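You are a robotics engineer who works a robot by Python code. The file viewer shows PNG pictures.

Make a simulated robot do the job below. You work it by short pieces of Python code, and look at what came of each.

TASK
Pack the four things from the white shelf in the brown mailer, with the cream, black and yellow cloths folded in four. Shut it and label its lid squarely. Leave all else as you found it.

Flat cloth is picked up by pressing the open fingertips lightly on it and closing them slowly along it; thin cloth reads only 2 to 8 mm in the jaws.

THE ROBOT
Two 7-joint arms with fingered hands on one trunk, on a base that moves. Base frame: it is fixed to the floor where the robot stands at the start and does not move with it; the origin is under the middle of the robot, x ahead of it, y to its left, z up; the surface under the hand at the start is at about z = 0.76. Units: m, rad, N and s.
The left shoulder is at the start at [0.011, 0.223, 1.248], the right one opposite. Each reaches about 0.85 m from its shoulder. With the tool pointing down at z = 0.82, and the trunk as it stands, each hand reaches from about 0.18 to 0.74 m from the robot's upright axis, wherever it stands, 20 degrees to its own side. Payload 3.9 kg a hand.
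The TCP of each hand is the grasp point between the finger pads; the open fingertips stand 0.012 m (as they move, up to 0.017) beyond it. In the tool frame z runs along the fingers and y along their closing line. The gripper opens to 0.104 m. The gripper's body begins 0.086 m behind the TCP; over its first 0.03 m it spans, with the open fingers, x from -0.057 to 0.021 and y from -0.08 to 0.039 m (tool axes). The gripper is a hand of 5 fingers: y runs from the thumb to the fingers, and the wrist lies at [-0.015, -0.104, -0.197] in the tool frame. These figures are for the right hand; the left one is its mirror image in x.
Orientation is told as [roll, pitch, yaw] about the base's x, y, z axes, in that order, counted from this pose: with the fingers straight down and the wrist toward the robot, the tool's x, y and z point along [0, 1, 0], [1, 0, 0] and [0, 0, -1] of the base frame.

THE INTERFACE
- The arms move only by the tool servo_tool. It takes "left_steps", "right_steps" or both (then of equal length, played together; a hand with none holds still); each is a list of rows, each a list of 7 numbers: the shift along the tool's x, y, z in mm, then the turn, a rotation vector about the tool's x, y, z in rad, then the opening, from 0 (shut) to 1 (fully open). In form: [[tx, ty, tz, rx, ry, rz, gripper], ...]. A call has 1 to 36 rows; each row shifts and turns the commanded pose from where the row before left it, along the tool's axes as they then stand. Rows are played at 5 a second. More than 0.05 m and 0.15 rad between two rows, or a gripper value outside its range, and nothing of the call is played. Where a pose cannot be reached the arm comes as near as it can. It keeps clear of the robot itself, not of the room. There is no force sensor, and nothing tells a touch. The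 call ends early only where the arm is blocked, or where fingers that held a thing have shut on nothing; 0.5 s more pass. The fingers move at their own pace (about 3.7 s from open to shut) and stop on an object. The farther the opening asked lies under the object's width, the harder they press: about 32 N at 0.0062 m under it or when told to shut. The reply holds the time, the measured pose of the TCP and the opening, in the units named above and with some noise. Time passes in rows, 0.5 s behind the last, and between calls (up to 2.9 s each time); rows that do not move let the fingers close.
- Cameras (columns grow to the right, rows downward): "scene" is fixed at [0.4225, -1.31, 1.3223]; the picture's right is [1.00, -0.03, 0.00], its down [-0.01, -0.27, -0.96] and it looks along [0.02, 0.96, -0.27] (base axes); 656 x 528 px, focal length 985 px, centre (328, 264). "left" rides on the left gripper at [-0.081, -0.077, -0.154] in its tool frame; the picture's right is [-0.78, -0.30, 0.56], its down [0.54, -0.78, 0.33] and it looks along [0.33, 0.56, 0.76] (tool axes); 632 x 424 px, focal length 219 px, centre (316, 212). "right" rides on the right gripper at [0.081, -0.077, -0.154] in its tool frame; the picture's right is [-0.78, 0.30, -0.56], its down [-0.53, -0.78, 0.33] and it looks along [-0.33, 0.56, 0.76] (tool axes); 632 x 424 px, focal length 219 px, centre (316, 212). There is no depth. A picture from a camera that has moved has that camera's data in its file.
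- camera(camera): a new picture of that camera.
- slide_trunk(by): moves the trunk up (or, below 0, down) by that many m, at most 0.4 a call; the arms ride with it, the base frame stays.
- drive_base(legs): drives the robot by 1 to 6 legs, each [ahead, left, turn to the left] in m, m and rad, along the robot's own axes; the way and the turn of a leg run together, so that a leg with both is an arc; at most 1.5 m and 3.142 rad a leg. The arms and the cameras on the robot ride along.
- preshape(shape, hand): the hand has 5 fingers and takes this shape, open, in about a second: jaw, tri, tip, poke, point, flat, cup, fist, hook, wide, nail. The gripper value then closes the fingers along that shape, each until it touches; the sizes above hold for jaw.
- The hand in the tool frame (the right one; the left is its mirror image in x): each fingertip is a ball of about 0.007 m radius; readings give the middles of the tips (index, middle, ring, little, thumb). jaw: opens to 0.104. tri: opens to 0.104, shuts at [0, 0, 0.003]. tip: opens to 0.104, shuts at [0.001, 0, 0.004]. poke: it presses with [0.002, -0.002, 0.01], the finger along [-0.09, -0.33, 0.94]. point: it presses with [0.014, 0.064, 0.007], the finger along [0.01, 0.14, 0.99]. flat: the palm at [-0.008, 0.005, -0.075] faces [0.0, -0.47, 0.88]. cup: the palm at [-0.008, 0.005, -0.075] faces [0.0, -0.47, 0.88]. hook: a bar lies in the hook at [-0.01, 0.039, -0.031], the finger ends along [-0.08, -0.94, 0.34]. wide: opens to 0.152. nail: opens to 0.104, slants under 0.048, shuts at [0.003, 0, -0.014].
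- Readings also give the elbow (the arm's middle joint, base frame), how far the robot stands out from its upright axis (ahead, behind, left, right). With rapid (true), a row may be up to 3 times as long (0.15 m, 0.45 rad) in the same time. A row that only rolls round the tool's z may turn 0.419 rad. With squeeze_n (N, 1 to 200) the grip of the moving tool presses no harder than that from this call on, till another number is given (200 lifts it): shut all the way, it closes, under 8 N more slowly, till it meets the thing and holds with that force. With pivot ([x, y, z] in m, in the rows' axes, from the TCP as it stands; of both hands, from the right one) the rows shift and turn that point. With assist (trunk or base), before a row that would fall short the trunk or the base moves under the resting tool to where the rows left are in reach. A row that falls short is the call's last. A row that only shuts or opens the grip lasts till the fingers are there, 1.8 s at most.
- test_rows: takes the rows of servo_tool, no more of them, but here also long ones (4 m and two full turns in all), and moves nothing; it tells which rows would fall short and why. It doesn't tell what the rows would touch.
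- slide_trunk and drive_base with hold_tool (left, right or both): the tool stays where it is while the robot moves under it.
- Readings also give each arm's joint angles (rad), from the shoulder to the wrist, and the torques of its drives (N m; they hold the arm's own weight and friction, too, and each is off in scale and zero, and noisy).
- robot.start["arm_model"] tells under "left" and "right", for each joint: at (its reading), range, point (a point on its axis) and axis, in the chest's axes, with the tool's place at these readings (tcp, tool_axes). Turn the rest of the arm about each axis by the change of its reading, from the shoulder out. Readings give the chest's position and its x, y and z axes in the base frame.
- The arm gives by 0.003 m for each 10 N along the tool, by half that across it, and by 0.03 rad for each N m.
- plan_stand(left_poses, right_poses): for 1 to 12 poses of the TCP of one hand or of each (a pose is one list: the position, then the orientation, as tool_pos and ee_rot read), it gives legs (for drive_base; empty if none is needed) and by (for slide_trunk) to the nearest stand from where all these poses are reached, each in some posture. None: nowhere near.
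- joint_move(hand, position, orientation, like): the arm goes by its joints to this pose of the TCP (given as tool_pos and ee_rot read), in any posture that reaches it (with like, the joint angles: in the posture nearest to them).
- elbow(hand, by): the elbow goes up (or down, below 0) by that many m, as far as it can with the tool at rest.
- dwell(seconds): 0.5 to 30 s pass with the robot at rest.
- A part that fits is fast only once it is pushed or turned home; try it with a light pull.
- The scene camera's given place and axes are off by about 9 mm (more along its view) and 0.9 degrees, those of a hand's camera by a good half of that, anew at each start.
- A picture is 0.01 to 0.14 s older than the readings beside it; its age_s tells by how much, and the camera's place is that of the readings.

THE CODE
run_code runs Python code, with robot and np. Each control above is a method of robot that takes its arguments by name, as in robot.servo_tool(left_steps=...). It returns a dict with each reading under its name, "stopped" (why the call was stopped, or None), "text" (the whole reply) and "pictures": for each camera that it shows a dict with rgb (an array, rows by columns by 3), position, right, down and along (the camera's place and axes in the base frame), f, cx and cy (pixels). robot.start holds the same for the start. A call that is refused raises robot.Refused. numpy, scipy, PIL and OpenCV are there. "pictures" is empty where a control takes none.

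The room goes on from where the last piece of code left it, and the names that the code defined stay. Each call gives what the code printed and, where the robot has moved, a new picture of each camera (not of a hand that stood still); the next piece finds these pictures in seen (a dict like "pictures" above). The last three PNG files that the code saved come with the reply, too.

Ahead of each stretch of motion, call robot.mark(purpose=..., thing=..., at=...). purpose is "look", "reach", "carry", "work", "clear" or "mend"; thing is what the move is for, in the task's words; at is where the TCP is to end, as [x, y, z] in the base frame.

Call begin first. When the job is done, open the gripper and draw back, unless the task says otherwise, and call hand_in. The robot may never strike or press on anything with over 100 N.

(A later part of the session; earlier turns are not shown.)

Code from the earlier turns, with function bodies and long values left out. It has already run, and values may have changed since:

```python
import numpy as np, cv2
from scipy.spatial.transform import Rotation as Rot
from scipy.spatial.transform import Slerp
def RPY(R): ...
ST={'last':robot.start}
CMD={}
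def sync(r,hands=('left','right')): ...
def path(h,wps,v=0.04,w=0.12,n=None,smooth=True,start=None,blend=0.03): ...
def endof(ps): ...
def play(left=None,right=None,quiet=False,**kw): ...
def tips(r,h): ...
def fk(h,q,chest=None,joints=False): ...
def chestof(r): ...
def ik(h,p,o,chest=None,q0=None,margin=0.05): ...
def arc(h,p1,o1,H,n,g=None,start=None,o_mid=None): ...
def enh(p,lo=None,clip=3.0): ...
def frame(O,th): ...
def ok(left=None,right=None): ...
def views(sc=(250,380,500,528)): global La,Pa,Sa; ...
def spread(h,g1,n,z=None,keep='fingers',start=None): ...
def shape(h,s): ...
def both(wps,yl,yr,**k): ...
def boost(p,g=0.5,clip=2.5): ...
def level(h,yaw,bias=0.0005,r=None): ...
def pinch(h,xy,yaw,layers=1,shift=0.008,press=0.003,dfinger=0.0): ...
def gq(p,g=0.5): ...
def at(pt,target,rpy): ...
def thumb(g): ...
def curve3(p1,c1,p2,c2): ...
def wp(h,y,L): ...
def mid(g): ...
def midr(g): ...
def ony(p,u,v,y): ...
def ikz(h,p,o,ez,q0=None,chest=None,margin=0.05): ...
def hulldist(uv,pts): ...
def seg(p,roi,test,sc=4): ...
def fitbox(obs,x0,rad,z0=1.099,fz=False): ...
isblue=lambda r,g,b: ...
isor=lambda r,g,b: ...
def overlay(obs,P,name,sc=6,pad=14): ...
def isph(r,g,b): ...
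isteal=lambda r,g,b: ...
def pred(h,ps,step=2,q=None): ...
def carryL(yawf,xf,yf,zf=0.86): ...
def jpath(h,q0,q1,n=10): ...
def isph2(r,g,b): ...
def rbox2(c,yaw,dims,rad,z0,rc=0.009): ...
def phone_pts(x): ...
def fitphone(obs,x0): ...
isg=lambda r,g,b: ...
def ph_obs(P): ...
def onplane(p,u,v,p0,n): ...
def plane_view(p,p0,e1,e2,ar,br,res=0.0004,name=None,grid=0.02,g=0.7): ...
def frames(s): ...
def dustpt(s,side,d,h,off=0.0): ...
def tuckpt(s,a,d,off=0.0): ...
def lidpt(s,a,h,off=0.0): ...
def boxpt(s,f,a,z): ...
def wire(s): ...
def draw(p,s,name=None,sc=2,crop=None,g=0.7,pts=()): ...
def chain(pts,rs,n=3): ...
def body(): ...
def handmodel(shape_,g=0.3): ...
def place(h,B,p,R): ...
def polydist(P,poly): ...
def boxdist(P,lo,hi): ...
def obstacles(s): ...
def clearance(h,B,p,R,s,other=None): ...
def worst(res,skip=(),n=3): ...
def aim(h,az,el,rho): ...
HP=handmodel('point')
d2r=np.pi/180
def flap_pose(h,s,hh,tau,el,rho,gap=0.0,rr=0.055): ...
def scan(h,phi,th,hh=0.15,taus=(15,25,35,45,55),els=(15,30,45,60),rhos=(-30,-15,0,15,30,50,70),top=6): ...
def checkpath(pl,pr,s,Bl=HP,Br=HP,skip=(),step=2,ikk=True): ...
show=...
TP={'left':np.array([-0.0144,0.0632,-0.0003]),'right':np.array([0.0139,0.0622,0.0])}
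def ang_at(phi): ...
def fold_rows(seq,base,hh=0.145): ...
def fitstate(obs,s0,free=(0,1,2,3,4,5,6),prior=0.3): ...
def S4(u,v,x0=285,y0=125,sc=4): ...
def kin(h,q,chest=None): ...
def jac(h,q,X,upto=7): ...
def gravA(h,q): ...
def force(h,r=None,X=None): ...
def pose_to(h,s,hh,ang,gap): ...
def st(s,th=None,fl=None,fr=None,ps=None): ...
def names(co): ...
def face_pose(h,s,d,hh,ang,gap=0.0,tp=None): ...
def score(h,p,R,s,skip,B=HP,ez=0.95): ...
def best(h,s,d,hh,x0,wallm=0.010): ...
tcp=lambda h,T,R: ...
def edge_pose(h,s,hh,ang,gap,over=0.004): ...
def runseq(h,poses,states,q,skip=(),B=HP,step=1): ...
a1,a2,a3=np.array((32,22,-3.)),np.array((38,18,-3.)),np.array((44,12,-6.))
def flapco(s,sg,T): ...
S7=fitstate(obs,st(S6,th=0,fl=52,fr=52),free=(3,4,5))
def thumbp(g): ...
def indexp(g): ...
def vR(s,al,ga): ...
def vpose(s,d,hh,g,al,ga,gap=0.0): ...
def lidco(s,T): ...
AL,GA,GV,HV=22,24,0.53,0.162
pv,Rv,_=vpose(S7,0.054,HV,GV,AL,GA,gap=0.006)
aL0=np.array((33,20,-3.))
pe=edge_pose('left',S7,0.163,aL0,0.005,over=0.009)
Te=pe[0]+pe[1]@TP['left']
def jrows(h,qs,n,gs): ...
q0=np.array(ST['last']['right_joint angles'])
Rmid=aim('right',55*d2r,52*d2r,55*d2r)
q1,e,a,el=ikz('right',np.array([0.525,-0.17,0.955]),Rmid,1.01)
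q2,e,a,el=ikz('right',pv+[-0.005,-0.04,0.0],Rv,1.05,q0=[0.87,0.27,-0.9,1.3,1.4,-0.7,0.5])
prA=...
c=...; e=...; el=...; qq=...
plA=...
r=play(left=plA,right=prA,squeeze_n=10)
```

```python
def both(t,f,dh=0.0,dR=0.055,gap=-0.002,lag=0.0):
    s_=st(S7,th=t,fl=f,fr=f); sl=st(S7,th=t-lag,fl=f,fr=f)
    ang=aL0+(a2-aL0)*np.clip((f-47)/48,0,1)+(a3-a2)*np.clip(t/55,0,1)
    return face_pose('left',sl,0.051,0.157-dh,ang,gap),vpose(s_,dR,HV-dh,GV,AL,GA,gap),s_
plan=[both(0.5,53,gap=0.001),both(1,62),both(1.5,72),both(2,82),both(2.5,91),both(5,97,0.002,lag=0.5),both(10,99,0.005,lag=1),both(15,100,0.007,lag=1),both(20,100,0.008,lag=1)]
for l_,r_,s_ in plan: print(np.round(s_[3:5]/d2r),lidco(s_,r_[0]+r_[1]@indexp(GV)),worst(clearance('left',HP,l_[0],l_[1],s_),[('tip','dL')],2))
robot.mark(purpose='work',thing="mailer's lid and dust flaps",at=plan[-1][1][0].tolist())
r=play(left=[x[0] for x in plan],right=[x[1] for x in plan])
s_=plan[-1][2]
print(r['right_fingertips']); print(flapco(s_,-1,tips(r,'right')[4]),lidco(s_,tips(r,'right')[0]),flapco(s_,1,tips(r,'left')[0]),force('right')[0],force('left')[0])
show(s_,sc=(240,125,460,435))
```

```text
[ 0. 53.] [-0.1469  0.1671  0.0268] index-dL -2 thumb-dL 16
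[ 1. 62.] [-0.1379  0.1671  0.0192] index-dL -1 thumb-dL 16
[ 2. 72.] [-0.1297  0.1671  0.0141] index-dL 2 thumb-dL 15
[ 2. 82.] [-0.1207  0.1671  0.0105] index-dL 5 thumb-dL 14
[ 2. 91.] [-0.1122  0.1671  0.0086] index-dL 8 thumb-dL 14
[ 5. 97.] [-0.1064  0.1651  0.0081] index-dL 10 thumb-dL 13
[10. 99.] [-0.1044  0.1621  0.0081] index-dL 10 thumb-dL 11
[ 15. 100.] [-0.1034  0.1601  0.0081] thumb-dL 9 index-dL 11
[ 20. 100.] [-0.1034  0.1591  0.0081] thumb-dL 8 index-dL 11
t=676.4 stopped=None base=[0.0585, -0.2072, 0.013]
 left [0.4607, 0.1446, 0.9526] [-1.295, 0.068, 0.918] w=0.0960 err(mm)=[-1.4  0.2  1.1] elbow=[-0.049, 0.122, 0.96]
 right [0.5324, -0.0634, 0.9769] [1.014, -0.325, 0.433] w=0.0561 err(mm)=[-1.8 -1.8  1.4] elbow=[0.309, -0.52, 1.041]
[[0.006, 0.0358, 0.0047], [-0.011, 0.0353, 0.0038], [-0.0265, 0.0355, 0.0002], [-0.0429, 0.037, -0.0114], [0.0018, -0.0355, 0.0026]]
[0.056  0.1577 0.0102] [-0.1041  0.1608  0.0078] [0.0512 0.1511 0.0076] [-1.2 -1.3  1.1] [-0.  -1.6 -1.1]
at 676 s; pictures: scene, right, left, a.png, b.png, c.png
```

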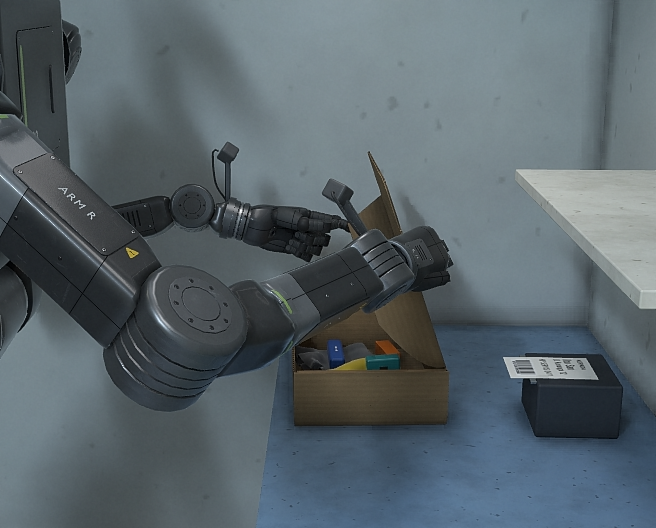

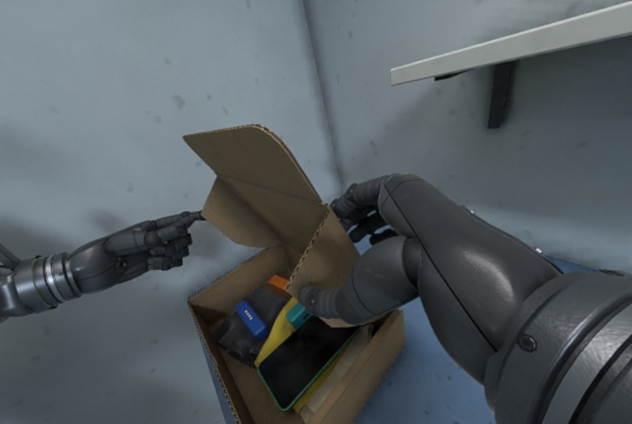

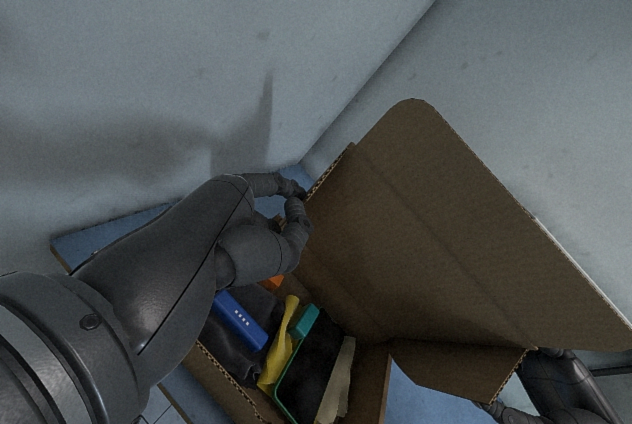

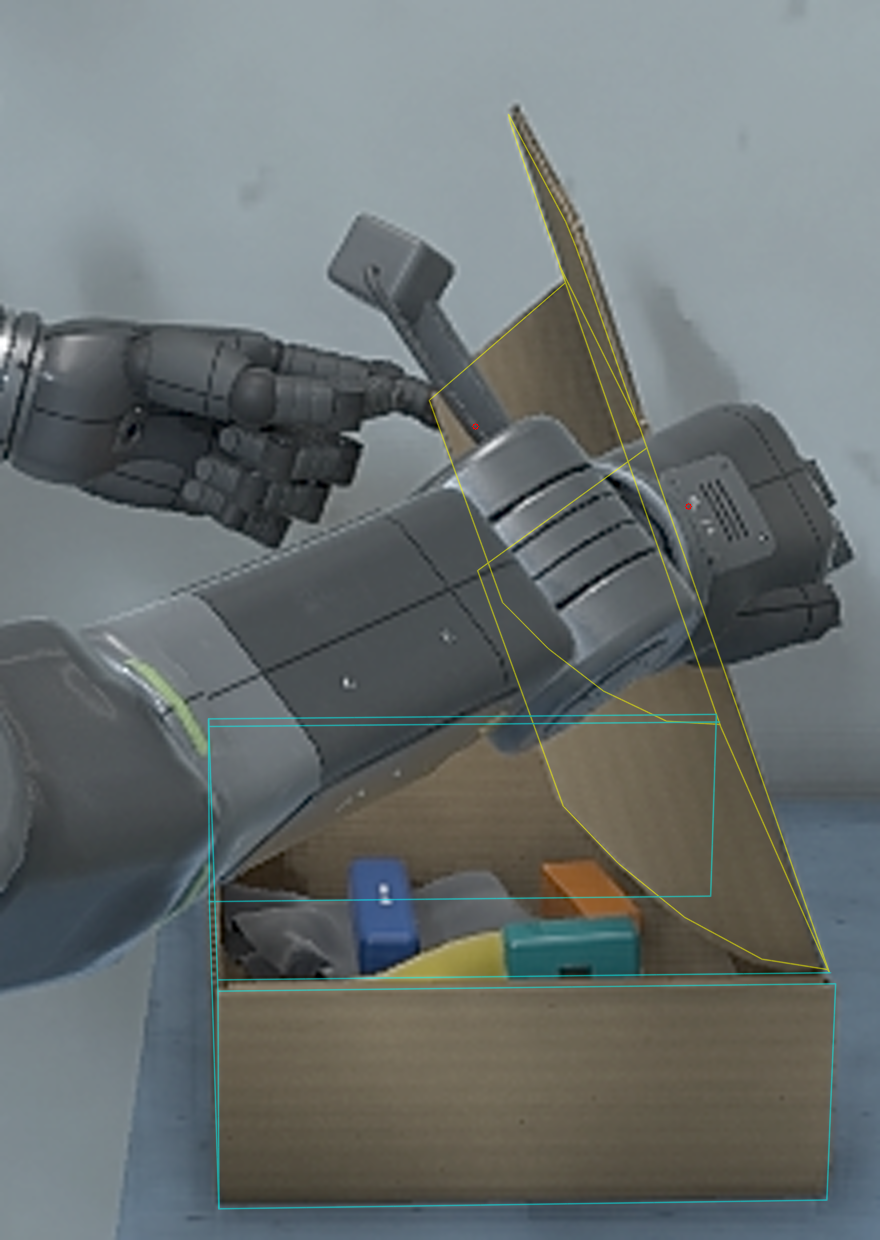

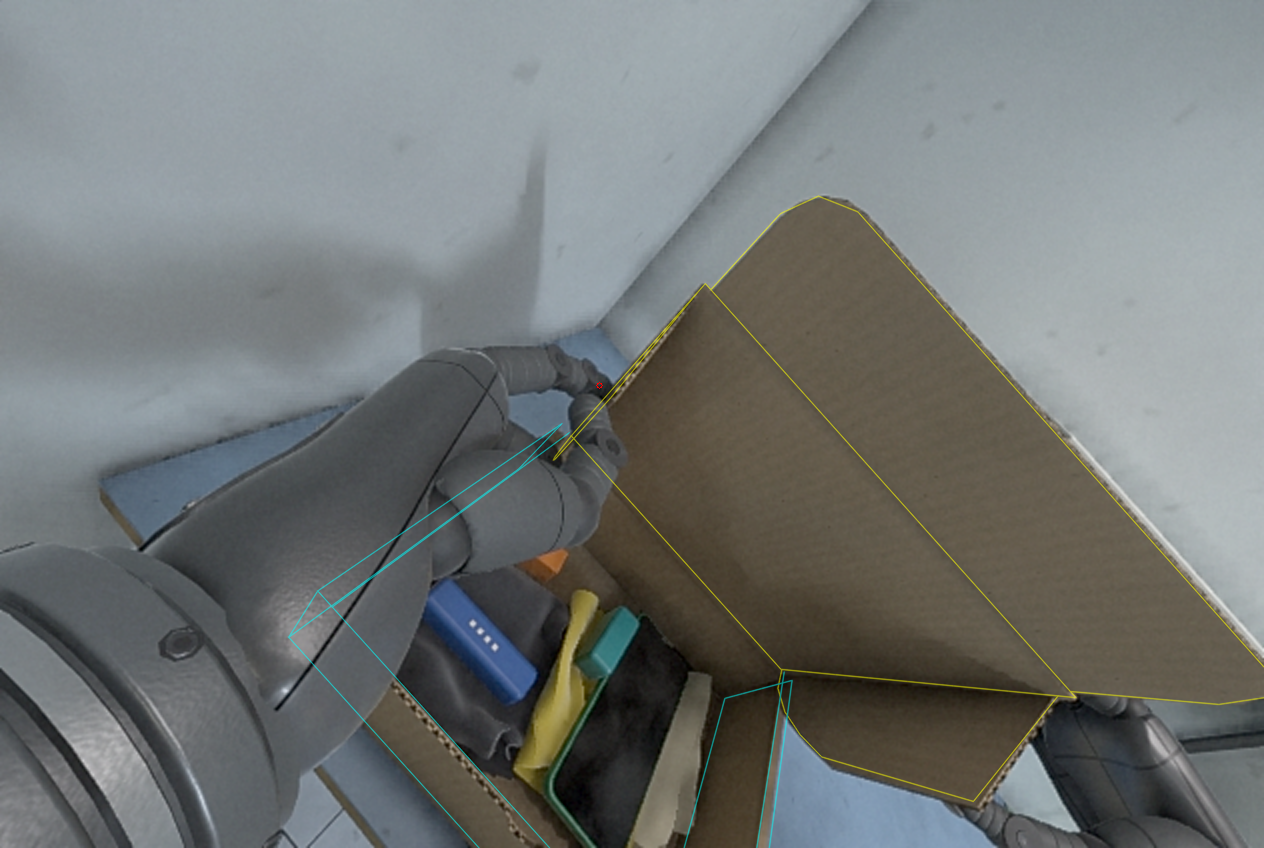

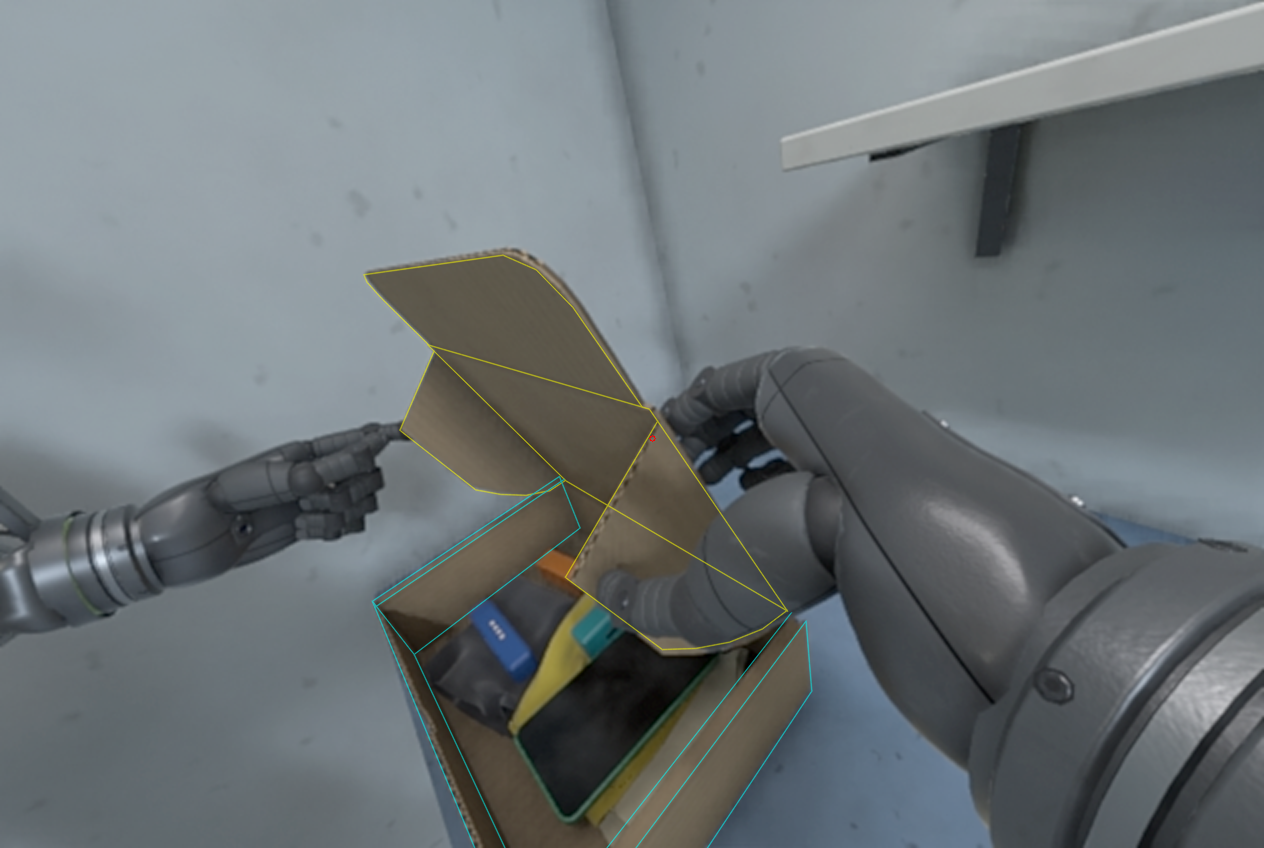

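```python
plan=[both(t,100,0.008,lag=0.8) for t in (24,30,36,40)]
robot.mark(purpose='work',thing="mailer's lid and dust flaps",at=plan[-1][1][0].tolist())
r=play(left=[x[0] for x in plan],right=[x[1] for x in plan])
s_=plan[-1][2]
print(r['right_fingertips']); print(flapco(s_,-1,tips(r,'right')[4]),lidco(s_,tips(r,'right')[0]),flapco(s_,1,tips(r,'left')[0]),force('right')[0],force('left')[0])
show(s_,sc=(240,125,460,435))
```

```text
t=677.8 stopped=None base=[0.0585, -0.2072, 0.013]
 left [0.4216, 0.1448, 0.9119] [-1.332, 0.087, 0.88] w=0.0960 err(mm)=[-2.2  0.2  0.5] elbow=[-0.091, 0.171, 1.005]
 right [0.4889, -0.0637, 0.944] [0.843, -0.639, 0.515] w=0.0559 err(mm)=[-2.3 -1.1  2. ] elbow=[0.243, -0.515, 0.982]
[[0.0043, 0.0347, 0.0041], [-0.011, 0.0353, 0.0038], [-0.0265, 0.0355, 0.0002], [-0.0429, 0.037, -0.0114], [-0.0008, -0.0364, 0.0034]]
[0.056  0.1561 0.0101] [-0.1048  0.1606  0.0079] [0.0519 0.1522 0.0077] [-0.7  0.  -0.3] [-2.6 -0.7  0.4]
at 678 s; pictures: scene, right, left, a.png, b.png, c.png
```

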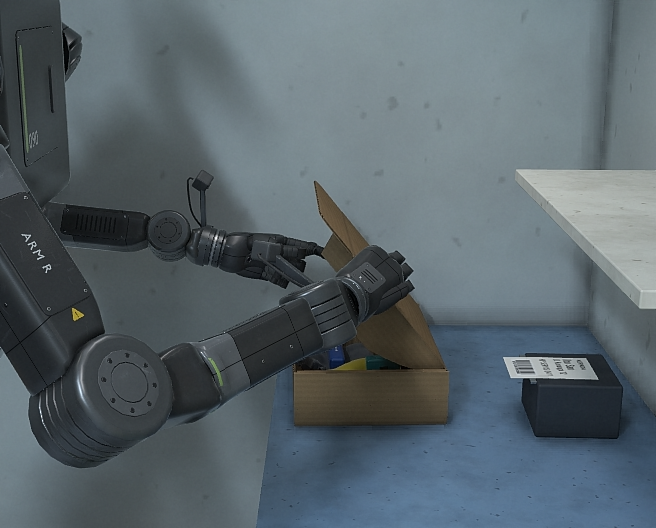

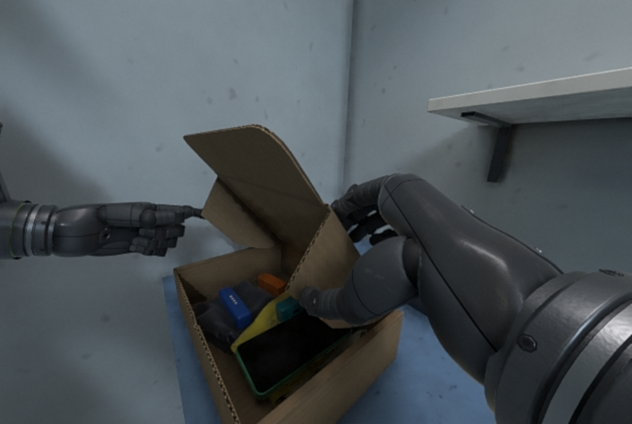

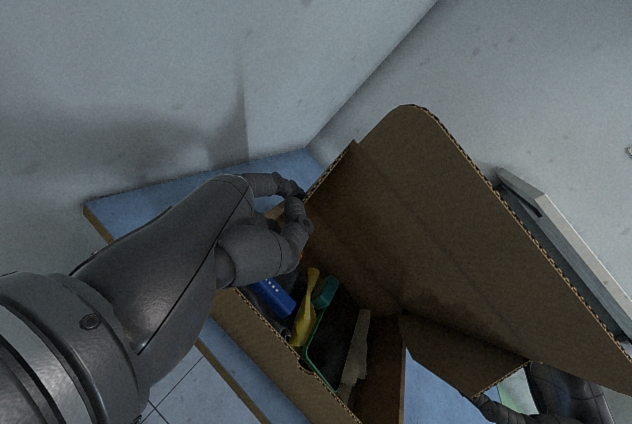

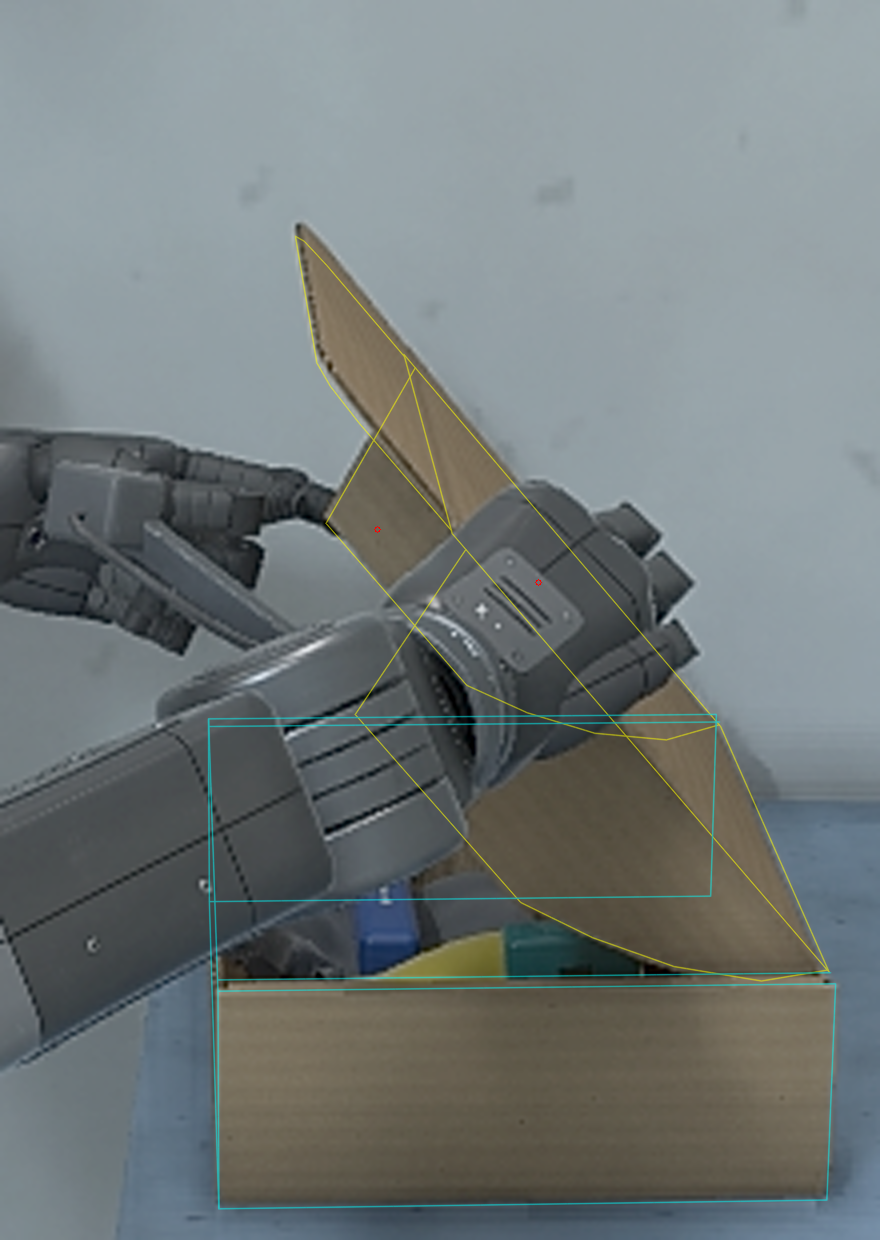

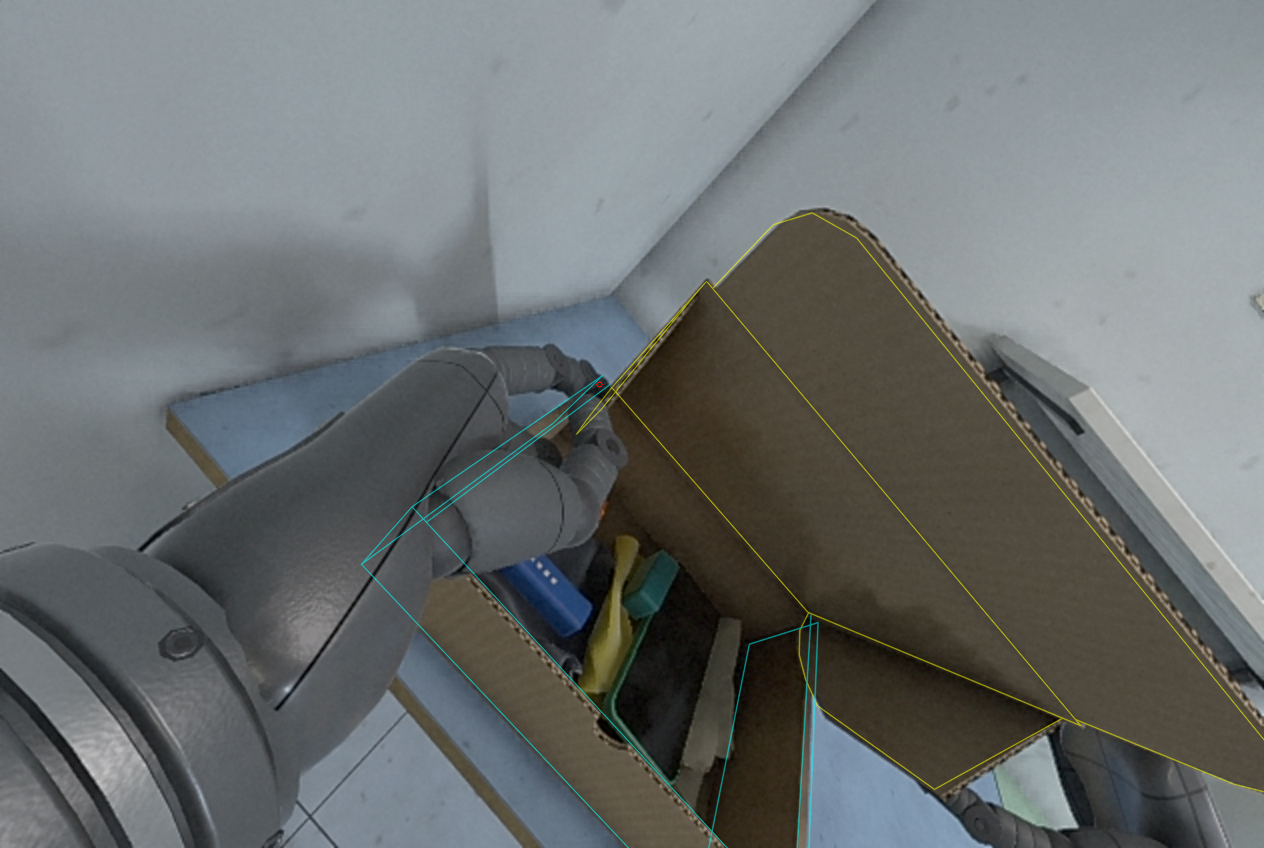

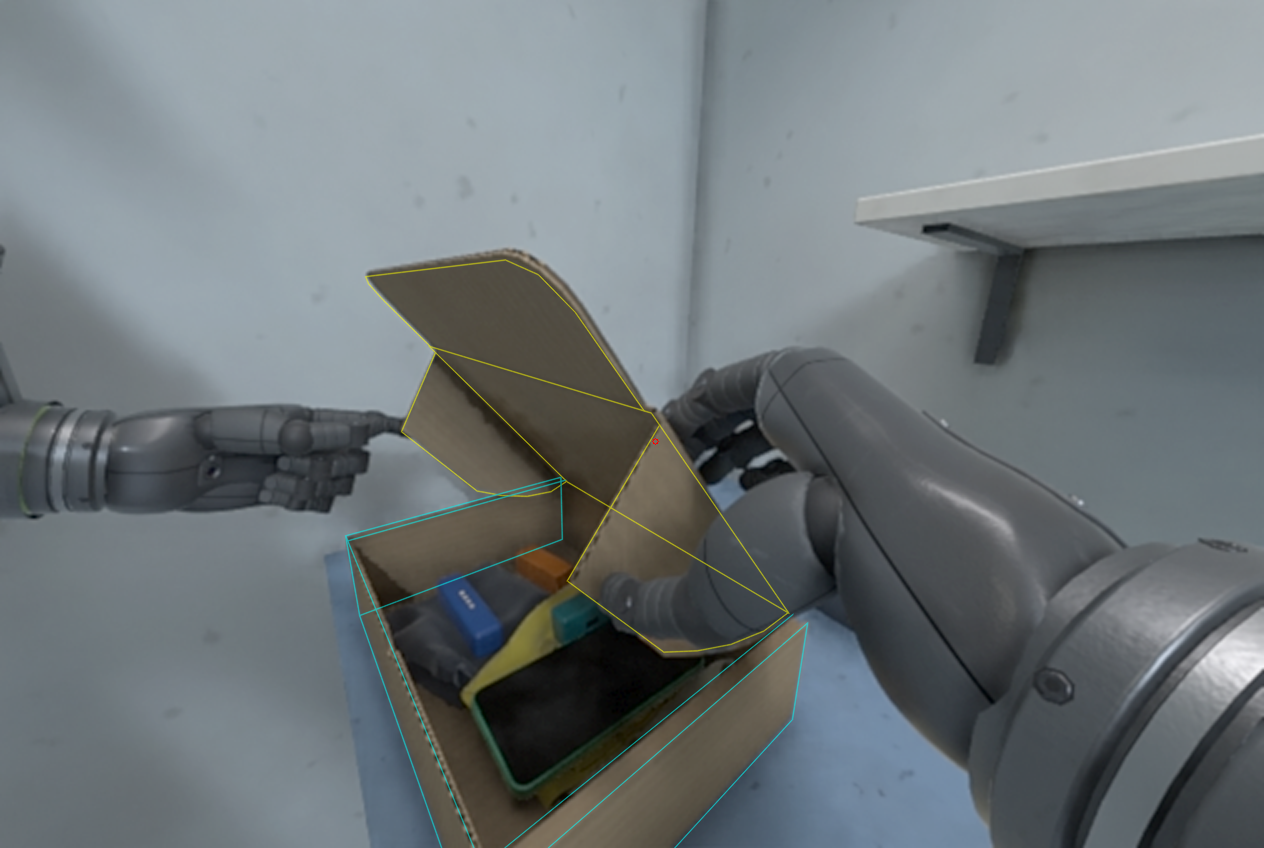

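```python
S8=st(S7,th=55,fl=90,fr=90)
planA=[both(t,f,0.008,lag=0.5) for t,f in ((44,100),(50,99),(55,97))]
qL=runseq('left',[x[0] for x in planA],[x[2] for x in planA],ST['last']['left_joint angles'],skip=[('tip','dL')])
def tuck_pose(s,a,ang,gap=0.0,d=0.053):
    R=aim('left',s[2]-ang[0]*d2r,ang[1]*d2r,ang[2]*d2r); n=tuckpt(s,0,0,1)-tuckpt(s,0,0,0)
    p=tuckpt(s,a,d,0.010)-R@TP['left']; poly=obstacles(s)['tuck']; H=place('left',HP,np.zeros(3),R)
    P_=np.vstack([H['tip'][0],H['index'][0]]); rad=np.r_[H['tip'][1],H['index'][1]]; u=0.03
    for _ in range(12):
        c=(polydist(P_+p+n*u,poly)-rad).min()-0.0015; u-=c
    return p+n*(u+gap),R,1.0
for ang in [(50,25,0),(55,30,10),(45,35,20),(60,20,0)]:
    print(ang); qq=None
    for t,ps_ in [(55,0),(57,20),(57,45),(57,70),(57,90),(64,108),(72,110)]:
        s_=st(S8,th=t,ps=ps_); p,R,_=tuck_pose(s_,0.0,ang)
        if qq is None: qq,e,a,el=ikz('left',p,R,1.0,q0=qL)
        else: qq,e,a,el=ik('left',p,R,q0=qq)
        print('  ',t,ps_,np.round(p+R@TP['left'],3),worst(clearance('left',HP,p,R,s_),n=3),e,np.round(el,2),np.round(qq,2),np.round(p+R@[0.015,-0.104,-0.197],2))
```

```text
0 [0.461 0.192 0.91 ] thumb-dL 8 index-dL 11 curled-sideL 24  [-0.09  0.19  1.02] [-0.66  0.56  0.22  1.98  1.1  -0.04  0.99]
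1 [0.455 0.193 0.895] thumb-dL 8 index-dL 11 curled-sideL2 13  [-0.08  0.22  1.04] [-0.69  0.67  0.13  1.93  1.1   0.1   1.05]
2 [0.45  0.194 0.882] thumb-dL 8 curled-sideL2 9 curled-front 10  [-0.08  0.24  1.05] [-0.69  0.73  0.06  1.88  1.08  0.21  1.12]
(50, 25, 0)
   55 0 [0.404 0.057 0.992] tip-tuck -0 index-tuck 0 thumb-tuck 17 9.6 [-0.14  0.07  1.  ] [-0.76  0.14  0.31  2.46  0.83 -0.54  0.77] [0.15 0.09 1.05]
   57 20 [0.388 0.057 0.968] tip-tuck -0 index-tuck 5 thumb-tuck 22 1.5 [-0.17  0.07  1.02] [-0.85  0.16  0.26  2.46  0.75 -0.44  0.82] [0.14 0.09 1.02]
   57 45 [0.383 0.057 0.945] tip-tuck -0 index-tuck 11 thumb-tuck 28 0.0 [-0.17  0.08  1.03] [-0.88  0.18  0.22  2.4   0.77 -0.36  0.78] [0.13 0.09 1.  ]
   57 70 [0.389 0.057 0.922] tip-tuck -0 index-tuck 16 thumb-tuck 36 0.0 [-0.16  0.08  1.02] [-0.85  0.2   0.18  2.33  0.78 -0.3   0.76] [0.14 0.09 0.98]
   57 90 [0.4   0.057 0.907] tip-tuck 0 index-tuck 17 thumb-tuck 40 0.0 [-0.15  0.09  1.01] [-0.8   0.21  0.16  2.26  0.78 -0.29  0.75] [0.15 0.09 0.96]
   64 108 [0.408 0.057 0.874] tip-tuck 0 index-tuck 15 tip-front 29 0.0 [-0.14  0.1   1.  ] [-0.75  0.26  0.1   2.14  0.8  -0.19  0.73] [0.16 0.09 0.93]
   72 110 [0.406 0.057 0.845] tip-tuck -0 tip-front 2 index-front 11 0.0 [-0.13  0.12  1.  ] [-0.73  0.31  0.03  2.04  0.82 -0.08  0.73] [0.15 0.09 0.9 ]
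(55, 30, 10)
   55 0 [0.403 0.057 0.991] tip-tuck -0 index-tuck 0 thumb-tuck 17 0.0 [-0.14  0.08  1.  ] [-0.75  0.17  0.4   2.45  1.05 -0.63  0.44] [0.16 0.12 1.04]
   57 20 [0.388 0.057 0.968] tip-tuck -0 index-tuck 6 thumb-tuck 21 0.0 [-0.16  0.08  1.02] [-0.83  0.19  0.37  2.4   1.16 -0.52  0.29] [0.14 0.12 1.02]
   57 45 [0.383 0.057 0.945] tip-tuck -0 index-tuck 12 thumb-tuck 27 0.0 [-0.16  0.09  1.02] [-0.85  0.21  0.32  2.34  1.25 -0.44  0.17] [0.14 0.12 0.99]
   57 70 [0.389 0.057 0.922] tip-tuck 0 index-tuck 16 thumb-tuck 34 0.0 [-0.16  0.09  1.02] [-0.82  0.23  0.28  2.26  1.32 -0.39  0.08] [0.14 0.12 0.97]
   57 90 [0.4   0.057 0.907] tip-tuck -0 index-tuck 16 thumb-tuck 40 0.0 [-0.14  0.1   1.01] [-0.78  0.23  0.25  2.2   1.33 -0.38  0.05] [0.15 0.12 0.96]
   64 108 [0.408 0.057 0.874] tip-tuck -0 index-tuck 14 tip-front 29 0.0 [-0.13  0.09  1.  ] [-0.72  0.22  0.22  2.07  1.48 -0.37 -0.14] [0.16 0.12 0.92]
   72 110 [0.406 0.057 0.845] tip-tuck 0 tip-front 2 index-front 12 0.0 [-0.12  0.07  0.99] [-0.68  0.16  0.24  1.97  1.62 -0.42 -0.35] [0.16 0.12 0.89]
(45, 35, 20)
   55 0 [0.403 0.057 0.991] tip-tuck 0 index-tuck 1 thumb-tuck 17 2.8 [-0.15  0.05  1.  ] [-0.76  0.09  0.33  2.46  0.85 -0.52  0.36] [0.15 0.1  1.03]
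   57 20 [0.388 0.057 0.968] tip-tuck -0 index-tuck 7 thumb-tuck 20 0.0 [-0.17  0.06  1.02] [-0.85  0.11  0.29  2.43  0.89 -0.4   0.3 ] [0.13 0.1  1.01]
   57 45 [0.383 0.057 0.945] tip-tuck -0 index-tuck 14 thumb-tuck 26 0.0 [-0.17  0.07  1.03] [-0.87  0.17  0.24  2.36  0.94 -0.29  0.25] [0.13 0.1  0.99]
   57 70 [0.389 0.057 0.922] tip-tuck 0 index-tuck 18 thumb-tuck 33 0.0 [-0.16  0.09  1.02] [-0.85  0.21  0.19  2.28  0.96 -0.22  0.23] [0.14 0.1  0.97]
   57 90 [0.4   0.057 0.907] tip-tuck 0 index-tuck 19 thumb-tuck 39 0.0 [-0.15  0.09  1.01] [-0.8   0.22  0.16  2.22  0.96 -0.2   0.22] [0.15 0.1  0.95]
   64 108 [0.408 0.057 0.874] tip-tuck -0 index-tuck 16 tip-front 29 0.0 [-0.14  0.11  1.01] [-0.75  0.3   0.08  2.09  0.99 -0.08  0.21] [0.15 0.1  0.92]
   72 110 [0.406 0.057 0.845] tip-tuck -0 tip-front 2 index-front 14 0.0 [-0.12  0.14  1.01] [-0.73  0.38 -0.02  1.99  0.99  0.06  0.24] [0.15 0.1  0.89]
(60, 20, 0)
   55 0 [0.405 0.057 0.993] index-tuck -0 tip-tuck 1 thumb-tuck 17 0.0 [-0.14  0.09  1.  ] [-0.74  0.21  0.43  2.41  1.25 -0.65  0.51] [0.16 0.14 1.03]
   57 20 [0.388 0.057 0.968] tip-tuck -0 index-tuck 3 thumb-tuck 21 0.0 [-0.15  0.08  1.01] [-0.8   0.17  0.41  2.35  1.4  -0.6   0.31] [0.14 0.14 1.01]
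   57 45 [0.383 0.057 0.945] tip-tuck 0 index-tuck 9 thumb-tuck 27 0.0 [-0.16  0.07  1.01] [-0.81  0.15  0.39  2.29  1.48 -0.59  0.17] [0.14 0.14 0.98]
   57 70 [0.389 0.057 0.922] tip-tuck 0 index-tuck 13 thumb-tuck 35 0.0 [-0.15  0.07  1.  ] [-0.77  0.14  0.36  2.21  1.53 -0.58  0.08] [0.14 0.14 0.96]
   57 90 [0.4   0.057 0.907] tip-tuck 0 index-tuck 14 thumb-tuck 40 0.0 [-0.14  0.07  0.99] [-0.72  0.14  0.34  2.15  1.53 -0.58  0.05] [0.16 0.14 0.95]
   64 108 [0.408 0.057 0.874] tip-tuck -0 index-tuck 13 tip-front 29 0.0 [-0.12  0.06  0.98] [-0.66  0.11  0.33  2.02  1.6  -0.6  -0.09] [0.16 0.14 0.91]
   72 110 [0.406 0.057 0.845] tip-tuck -0 tip-front 2 index-front 8 0.0 [-0.11  0.04  0.97] [-0.63  0.07  0.34  1.92  1.68 -0.63 -0.23] [0.16 0.14 0.89]
at 678 s; pictures: none, as the robot has not moved
```

```python
planA=[]
for t,f,ang in ((44,100,(45,14,-6)),(50,99,(49,14,-6)),(55,97,(51,14,-6))):
    l_,r_,s_=both(t,f,0.008,lag=0.5); planA.append((face_pose('left',st(S7,th=t-0.5,fl=f,fr=f),0.051,0.149,ang,-0.002),r_,s_))
qL=runseq('left',[x[0] for x in planA],[x[2] for x in planA],ST['last']['left_joint angles'],skip=[('tip','dL')])
ANG=(62,22,0); AT=0.02
pT,RT,_=tuck_pose(S8,AT,ANG,gap=0.012); TT=pT+RT@TP['left']; print('TT',TT)
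Rs=aim('left',-48*d2r,18*d2r,-6*d2r); pl_=planA[-1][0]
plB=path('left',[(tcp('left',[0.445,0.222,0.887],pl_[1]),pl_[1],1.0),(tcp('left',[0.415,0.228,0.92],Rs),Rs,1.0),(tcp('left',[0.40,0.222,1.012],Rs),Rs,1.0),(tcp('left',[0.40,0.17,1.018],RT),RT,1.0),(pT+[0,0.02,0.008],RT,1.0),(pT,RT,1.0)],v=0.03,w=0.12,blend=0.015,start=endof([pl_]))
qL2=runseq('left',plB,[S8]*len(plB),qL)
def rpose(s,a_idx,h_idx,off,g,al,ga=GA):
    R=vR(s,al,ga); return lidpt(s,a_idx,h_idx,off)-R@indexp(g),R,g
p_,R_,_=planA[-1][1]; print('idx now',lidco(S8,p_+R_@indexp(GV)))
GP=0.76
o1=rpose(S8,-0.119,0.159,0.0095,GV,22); o1b=(o1[0],o1[1],GP)
prB=[rpose(S8,-0.112,0.159,0.009,GV,22),o1,o1b,(o1[0]*0.8+0.2*rpose(S8,-0.119,0.159,0.0105,GP,21)[0],o1[1],GP),(o1[0]*0.5+0.5*rpose(S8,-0.119,0.159,0.0105,GP,20)[0],vR(S8,21,GA),GP),rpose(S8,-0.118,0.159,0.0115,GP,19),rpose(S8,-0.116,0.159,0.0105,GP,17),rpose(S8,-0.110,0.159,0.0105,GP,15),rpose(S8,-0.104,0.159,0.0105,GP,14)]
qq=ST['last']['right_joint angles']
for p,R,g in prB:
    qq,e,a,el=ik('right',p,R,q0=qq)
    print(np.round(p,3),g,'idx',lidco(S8,p+R@indexp(g)),'thumb',flapco(S8,-1,p+R@thumbp(g)),round((p+R@thumbp(g))[2],3),worst(clearance('right',handmodel('jaw',g),p,R,S8),[('tip','lid')],3),np.round(el,2),np.round(qq[4:],2))
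```

```text
0 [0.461 0.192 0.91 ] thumb-dL 8 index-dL 11 curled-sideL2 25  [-0.09  0.22  1.04] [-0.68  0.65  0.2   1.98  1.13 -0.01  1.02]
1 [0.455 0.193 0.895] thumb-dL 9 index-dL 12 curled-sideL2 14  [-0.06  0.27  1.08] [-0.73  0.89  0.06  1.9   1.08  0.22  1.21]
2 [0.45  0.194 0.882] thumb-dL 9 curled-sideL2 11 curled-front 11  [-0.04  0.29  1.1 ] [-0.72  0.97 -0.03  1.84  1.03  0.33  1.3 ]
TT [0.4107 0.0775 1.0018]
0 [0.448 0.207 0.884] tip-dL 4 thumb-dL 14 index-dL 18  [-0.04  0.29  1.11] [-0.75  1.02 -0.03  1.82  1.03  0.37  1.34]
1 [0.439 0.222 0.894] tip-dL 20 thumb-dL 32 wrist-wall 34  [-0.04  0.3   1.13] [-0.85  1.06  0.06  1.84  1.04  0.39  1.37]
2 [0.421 0.227 0.915] tip-dL 27 wrist-wall 36 tip-lid 45  [-0.07  0.29  1.14] [-1.03  1.    0.26  1.95  1.06  0.3   1.32]
3 [0.412 0.227 0.941] tip-dL 35 tip-lid 36 tip-tuck 37  [-0.1   0.28  1.14] [-1.1   0.91  0.42  2.05  0.84  0.18  1.51]
4 [0.407 0.225 0.969] tip-tuck 29 thumb-tuck 33 tip-lid 39  [-0.13  0.26  1.13] [-1.1   0.79  0.55  2.13 -0.35  0.1   2.68]
5 [0.402 0.223 0.998] tip-tuck 30 wrist-wall 42 thumb-tuck 43 FAIL [-0.14  0.24  1.13] [-1.1   0.74  0.61  2.17 -0.62  0.14  2.95]
6 [0.4   0.212 1.013] tip-tuck 30 wrist-wall 42 index-tuck 45 FAIL [-0.14  0.24  1.13] [-1.1   0.72  0.65  2.18 -0.65  0.2   2.95]
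7 [0.4   0.191 1.016] tip-tuck 23 index-tuck 34 wrist-wall 39 FAIL [-0.14  0.24  1.13] [-1.1   0.74  0.66  2.18 -0.7   0.28  2.95]
8 [0.401 0.168 1.017] tip-tuck 23 index-tuck 26 curled-tuck 34 FAIL [-0.13  0.25  1.13] [-1.1   0.77  0.67  2.19 -0.75  0.34  2.95]
9 [0.404 0.141 1.015] tip-tuck 21 index-tuck 22 curled-tuck 29 FAIL [-0.13  0.26  1.13] [-1.1   0.8   0.59  2.25 -0.77  0.23  2.95]
10 [0.408 0.113 1.012] index-tuck 20 tip-tuck 20 curled-tuck 24 FAIL [-0.11  0.27  1.14] [-1.1   0.87  0.5   2.31 -0.79  0.09  2.95]
11 [0.411 0.09  1.006] index-tuck 16 tip-tuck 17 curled-tuck 21  [-0.1   0.28  1.15] [-1.1   0.92  0.43  2.38 -0.08 -0.06  2.24]
12 [0.411 0.077 1.002] index-tuck 12 tip-tuck 13 thumb-tuck 19  [-0.1   0.28  1.13] [-1.05  0.91  0.36  2.39 -0.1  -0.1   2.22]
idx now [-0.1064  0.1591  0.0081]
[ 0.469 -0.072  0.909] 0.53 idx [-0.112  0.159  0.009] thumb [0.0548 0.1539 0.0074] 0.88 thumbtip-dR -3 tip-dR 10 fingers-lid 10 [ 0.17 -0.47  0.94] [ 1.92 -0.47 -1.2 ]
[ 0.469 -0.079  0.909] 0.53 idx [-0.119   0.159   0.0095] thumb [0.0543 0.1539 0.0144] 0.881 thumbtip-dR 4 tip-dR 7 fingers-lid 11 [ 0.16 -0.48  0.94] [ 1.93 -0.48 -1.2 ]
[ 0.469 -0.079  0.909] 0.76 idx [-0.1145  0.159   0.0206] thumb [0.0653 0.1539 0.0189] 0.872 thumbtip-dR 8 tip-dR 19 fingers-lid 20 [ 0.16 -0.48  0.94] [ 1.93 -0.48 -1.2 ]
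[ 0.468 -0.08   0.908] 0.76 idx [-0.1153  0.159   0.0185] thumb [0.0674 0.1539 0.0196] 0.87 thumbtip-dR 9 tip-dR 17 fingers-lid 18 [ 0.16 -0.48  0.94] [ 1.93 -0.48 -1.21]
[ 0.466 -0.08   0.905] 0.76 idx [-0.1168  0.159   0.0156] thumb [0.071  0.1539 0.0196] 0.867 thumbtip-dR 10 tip-dR 13 fingers-lid 15 [ 0.16 -0.47  0.93] [ 1.95 -0.49 -1.24]
[ 0.463 -0.08   0.901] 0.76 idx [-0.118   0.159   0.0115] thumb [0.0763 0.1539 0.0178] 0.863 tip-dR 9 thumbtip-dR 10 fingers-lid 10 [ 0.14 -0.46  0.93] [ 1.98 -0.51 -1.31]
[ 0.462 -0.077  0.9  ] 0.76 idx [-0.116   0.159   0.0105] thumb [0.0785 0.1539 0.0127] 0.861 thumbtip-dR 8 tip-dR 8 fingers-lid 9 [ 0.13 -0.45  0.93] [ 2.   -0.53 -1.37]
[ 0.462 -0.069  0.899] 0.76 idx [-0.11    0.159   0.0105] thumb [0.0795 0.1539 0.0036] 0.86 thumbtip-dR 5 fingers-lid 9 tip-dR 10 [ 0.13 -0.44  0.93] [ 2.02 -0.54 -1.42]
[ 0.461 -0.062  0.899] 0.76 idx [-0.104   0.159   0.0105] thumb [ 0.0799  0.1539 -0.004 ] 0.86 thumbtip-dR 2 thumb-dR 7 fingers-lid 8 [ 0.12 -0.43  0.92] [ 2.03 -0.54 -1.45]
at 678 s; pictures: none, as the robot has not moved
```

```python
r=ST['last']; print(r['left_joint angles'],r['right_joint angles'])
for ez in (0.975,0.96):
    q0,e,a,el=ikz('left',CMD['left']['p'],CMD['left']['R'],ez); print('start',np.round(q0,2),np.round(el,3))
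    qL=runseq('left',[x[0] for x in planA],[x[2] for x in planA],q0,skip=[('tip','dL')])
    qL2=runseq('left',plB,[S8]*len(plB),qL,step=2)
print('right')
qq=np.array(r['right_joint angles'])
for p,R,g in [x[1] for x in planA]+prB:
    qq,e,a,el=ik('right',p,R,q0=qq); print(np.round(el,2),np.round(qq,2))
```

```text
[-0.634, 0.483, 0.281, 2.019, 1.065, -0.15, 0.972] [0.546, 0.316, -1.007, 1.559, 1.737, -0.244, -0.476]
start [-0.56  0.31  0.39  2.01  1.28 -0.34  0.64] [-0.085  0.121  0.975]
0 [0.461 0.192 0.91 ] thumb-dL 8 index-dL 11 curled-sideL2 25  [-0.09  0.13  0.98] [-0.58  0.33  0.4   1.98  1.45 -0.36  0.49]
1 [0.455 0.193 0.895] thumb-dL 9 index-dL 12 curled-sideL2 14  [-0.08  0.12  0.97] [-0.55  0.3   0.45  1.9   1.66 -0.5   0.24]
2 [0.45  0.194 0.882] thumb-dL 9 curled-sideL2 11 curled-front 11  [-0.08  0.11  0.97] [-0.53  0.28  0.48  1.84  1.74 -0.58  0.12]
1 [0.439 0.222 0.894] tip-dL 20 thumb-dL 32 wrist-wall 34  [-0.09  0.13  0.98] [-0.56  0.32  0.55  1.84  1.78 -0.62  0.14]
3 [0.412 0.227 0.941] tip-dL 35 tip-lid 36 tip-tuck 37  [-0.12  0.14  1.01] [-0.72  0.37  0.63  2.05  1.65 -0.56  0.38]
5 [0.402 0.223 0.998] tip-tuck 30 wrist-wall 42 thumb-tuck 43  [-0.14  0.16  1.04] [-0.81  0.42  0.73  2.21  1.57 -0.57  0.61]
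7 [0.4   0.191 1.016] tip-tuck 23 index-tuck 34 wrist-wall 39  [-0.14  0.17  1.04] [-0.81  0.45  0.77  2.23  1.69 -0.68  0.45]
9 [0.404 0.141 1.015] tip-tuck 21 index-tuck 22 curled-tuck 29  [-0.13  0.17  1.03] [-0.8   0.45  0.68  2.29  1.63 -0.68  0.42]
11 [0.411 0.09  1.006] index-tuck 16 tip-tuck 17 curled-tuck 21  [-0.13  0.15  1.02] [-0.75  0.38  0.53  2.38  1.37 -0.64  0.56]
12 [0.411 0.077 1.002] index-tuck 12 tip-tuck 13 thumb-tuck 19  [-0.13  0.14  1.01] [-0.75  0.35  0.49  2.39  1.31 -0.64  0.57]
start [-0.51  0.2   0.46  2.01  1.29 -0.46  0.54] [-0.076  0.088  0.96 ]
0 [0.461 0.192 0.91 ] thumb-dL 8 index-dL 11 curled-sideL2 25  [-0.08  0.1   0.96] [-0.52  0.23  0.47  1.98  1.41 -0.49  0.44]
1 [0.455 0.193 0.895] thumb-dL 9 index-dL 12 curled-sideL2 14  [-0.08  0.1   0.96] [-0.51  0.23  0.51  1.9   1.59 -0.59  0.24]
2 [0.45  0.194 0.882] thumb-dL 9 curled-sideL2 11 curled-front 11  [-0.07  0.1   0.96] [-0.5   0.22  0.53  1.84  1.67 -0.65  0.14]
1 [0.439 0.222 0.894] tip-dL 20 thumb-dL 32 wrist-wall 34  [-0.08  0.11  0.97] [-0.53  0.27  0.59  1.84  1.71 -0.69  0.16]
3 [0.412 0.227 0.941] tip-dL 35 tip-lid 36 tip-tuck 37  [-0.12  0.12  1.  ] [-0.67  0.3   0.67  2.05  1.59 -0.66  0.39]
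5 [0.402 0.223 0.998] tip-tuck 30 wrist-wall 42 thumb-tuck 43  [-0.13  0.14  1.01] [-0.74  0.34  0.77  2.21  1.52 -0.69  0.61]
7 [0.4   0.191 1.016] tip-tuck 23 index-tuck 34 wrist-wall 39  [-0.13  0.15  1.02] [-0.74  0.38  0.79  2.23  1.64 -0.77  0.47]
9 [0.404 0.141 1.015] tip-tuck 21 index-tuck 22 curled-tuck 29  [-0.13  0.15  1.01] [-0.73  0.38  0.71  2.29  1.59 -0.78  0.43]
11 [0.411 0.09  1.006] index-tuck 16 tip-tuck 17 curled-tuck 21  [-0.12  0.12  1.  ] [-0.7   0.3   0.56  2.38  1.36 -0.74  0.53]
12 [0.411 0.077 1.002] index-tuck 12 tip-tuck 13 thumb-tuck 19  [-0.12  0.11  1.  ] [-0.7   0.27  0.52  2.39  1.31 -0.73  0.53]
right
[ 0.22 -0.5   0.97] [ 0.45  0.27 -0.91  1.54  1.8  -0.3  -0.7 ]
[ 0.19 -0.48  0.95] [ 0.34  0.21 -0.8   1.52  1.86 -0.38 -0.98]
[ 0.17 -0.47  0.94] [ 0.26  0.16 -0.71  1.5   1.92 -0.46 -1.2 ]
[ 0.17 -0.47  0.94] [ 0.26  0.17 -0.7   1.51  1.92 -0.47 -1.2 ]
[ 0.16 -0.48  0.94] [ 0.25  0.18 -0.7   1.51  1.93 -0.48 -1.2 ]
[ 0.16 -0.48  0.94] [ 0.25  0.18 -0.7   1.51  1.93 -0.48 -1.2 ]
[ 0.16 -0.48  0.94] [ 0.25  0.18 -0.69  1.51  1.93 -0.48 -1.21]
[ 0.16 -0.47  0.93] [ 0.22  0.17 -0.67  1.51  1.95 -0.49 -1.25]
[ 0.14 -0.46  0.93] [ 0.18  0.14 -0.63  1.5   1.98 -0.51 -1.31]
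[ 0.13 -0.45  0.93] [ 0.15  0.1  -0.6   1.48  2.   -0.52 -1.37]
[ 0.13 -0.44  0.93] [ 0.13  0.06 -0.57  1.46  2.03 -0.53 -1.42]
[ 0.12 -0.43  0.92] [ 0.12  0.03 -0.56  1.44  2.03 -0.54 -1.45]
at 678 s; pictures: none, as the robot has not moved
```

```python
robot.mark(purpose='work',thing="mailer's lid and dust flaps",at=planA[-1][1][0].tolist())
r=robot.elbow(hand='left',by=-0.04); ST['last']=r; print(r['stopped'],r['left_elbow'],r['left_tool_pos'],CMD['left']['p'],r['left_joint angles']); sync(r,['left'])
r=play(left=[x[0] for x in planA],right=[x[1] for x in planA])
s_=planA[-1][2]
print(r['right_fingertips']); print(flapco(s_,-1,tips(r,'right')[4]),lidco(s_,tips(r,'right')[0]),flapco(s_,1,tips(r,'left')[0]),force('right')[0],force('left')[0],r['left_joint angles'])
show(s_,sc=(240,175,480,435))
```

```text
None [-0.082, 0.102, 0.967] [0.4219, 0.1443, 0.9123] [0.4238 0.1446 0.9114] [-0.539, 0.246, 0.429, 2.021, 1.279, -0.408, 0.597]
t=680.1 stopped=None base=[0.0585, -0.2071, 0.013]
 left [0.3999, 0.154, 0.8745] [-1.326, 0.103, 0.733] w=0.0000 err(mm)=[-0.1  0.3  0.5] elbow=[-0.082, 0.123, 0.975]
 right [0.4657, -0.0671, 0.9102] [0.658, -0.869, 0.642] w=0.0563 err(mm)=[-2.4 -1.   1.9] elbow=[0.165, -0.47, 0.936]
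[[0.0062, 0.0345, 0.0046], [-0.011, 0.0353, 0.0038], [-0.0265, 0.0355, 0.0002], [-0.0429, 0.037, -0.0114], [0.0003, -0.0362, 0.0028]]
[0.0553 0.1572 0.0097] [-0.1068  0.1623  0.008 ] [0.0493 0.1503 0.0081] [-0.6 -1.5 -0.9] [-0.7 -1.1 -1.1] [-0.55, 0.312, 0.457, 1.843, 1.768, -0.539, 0.12]
at 680 s; pictures: scene, right, left, a.png, b.png, c.png
```

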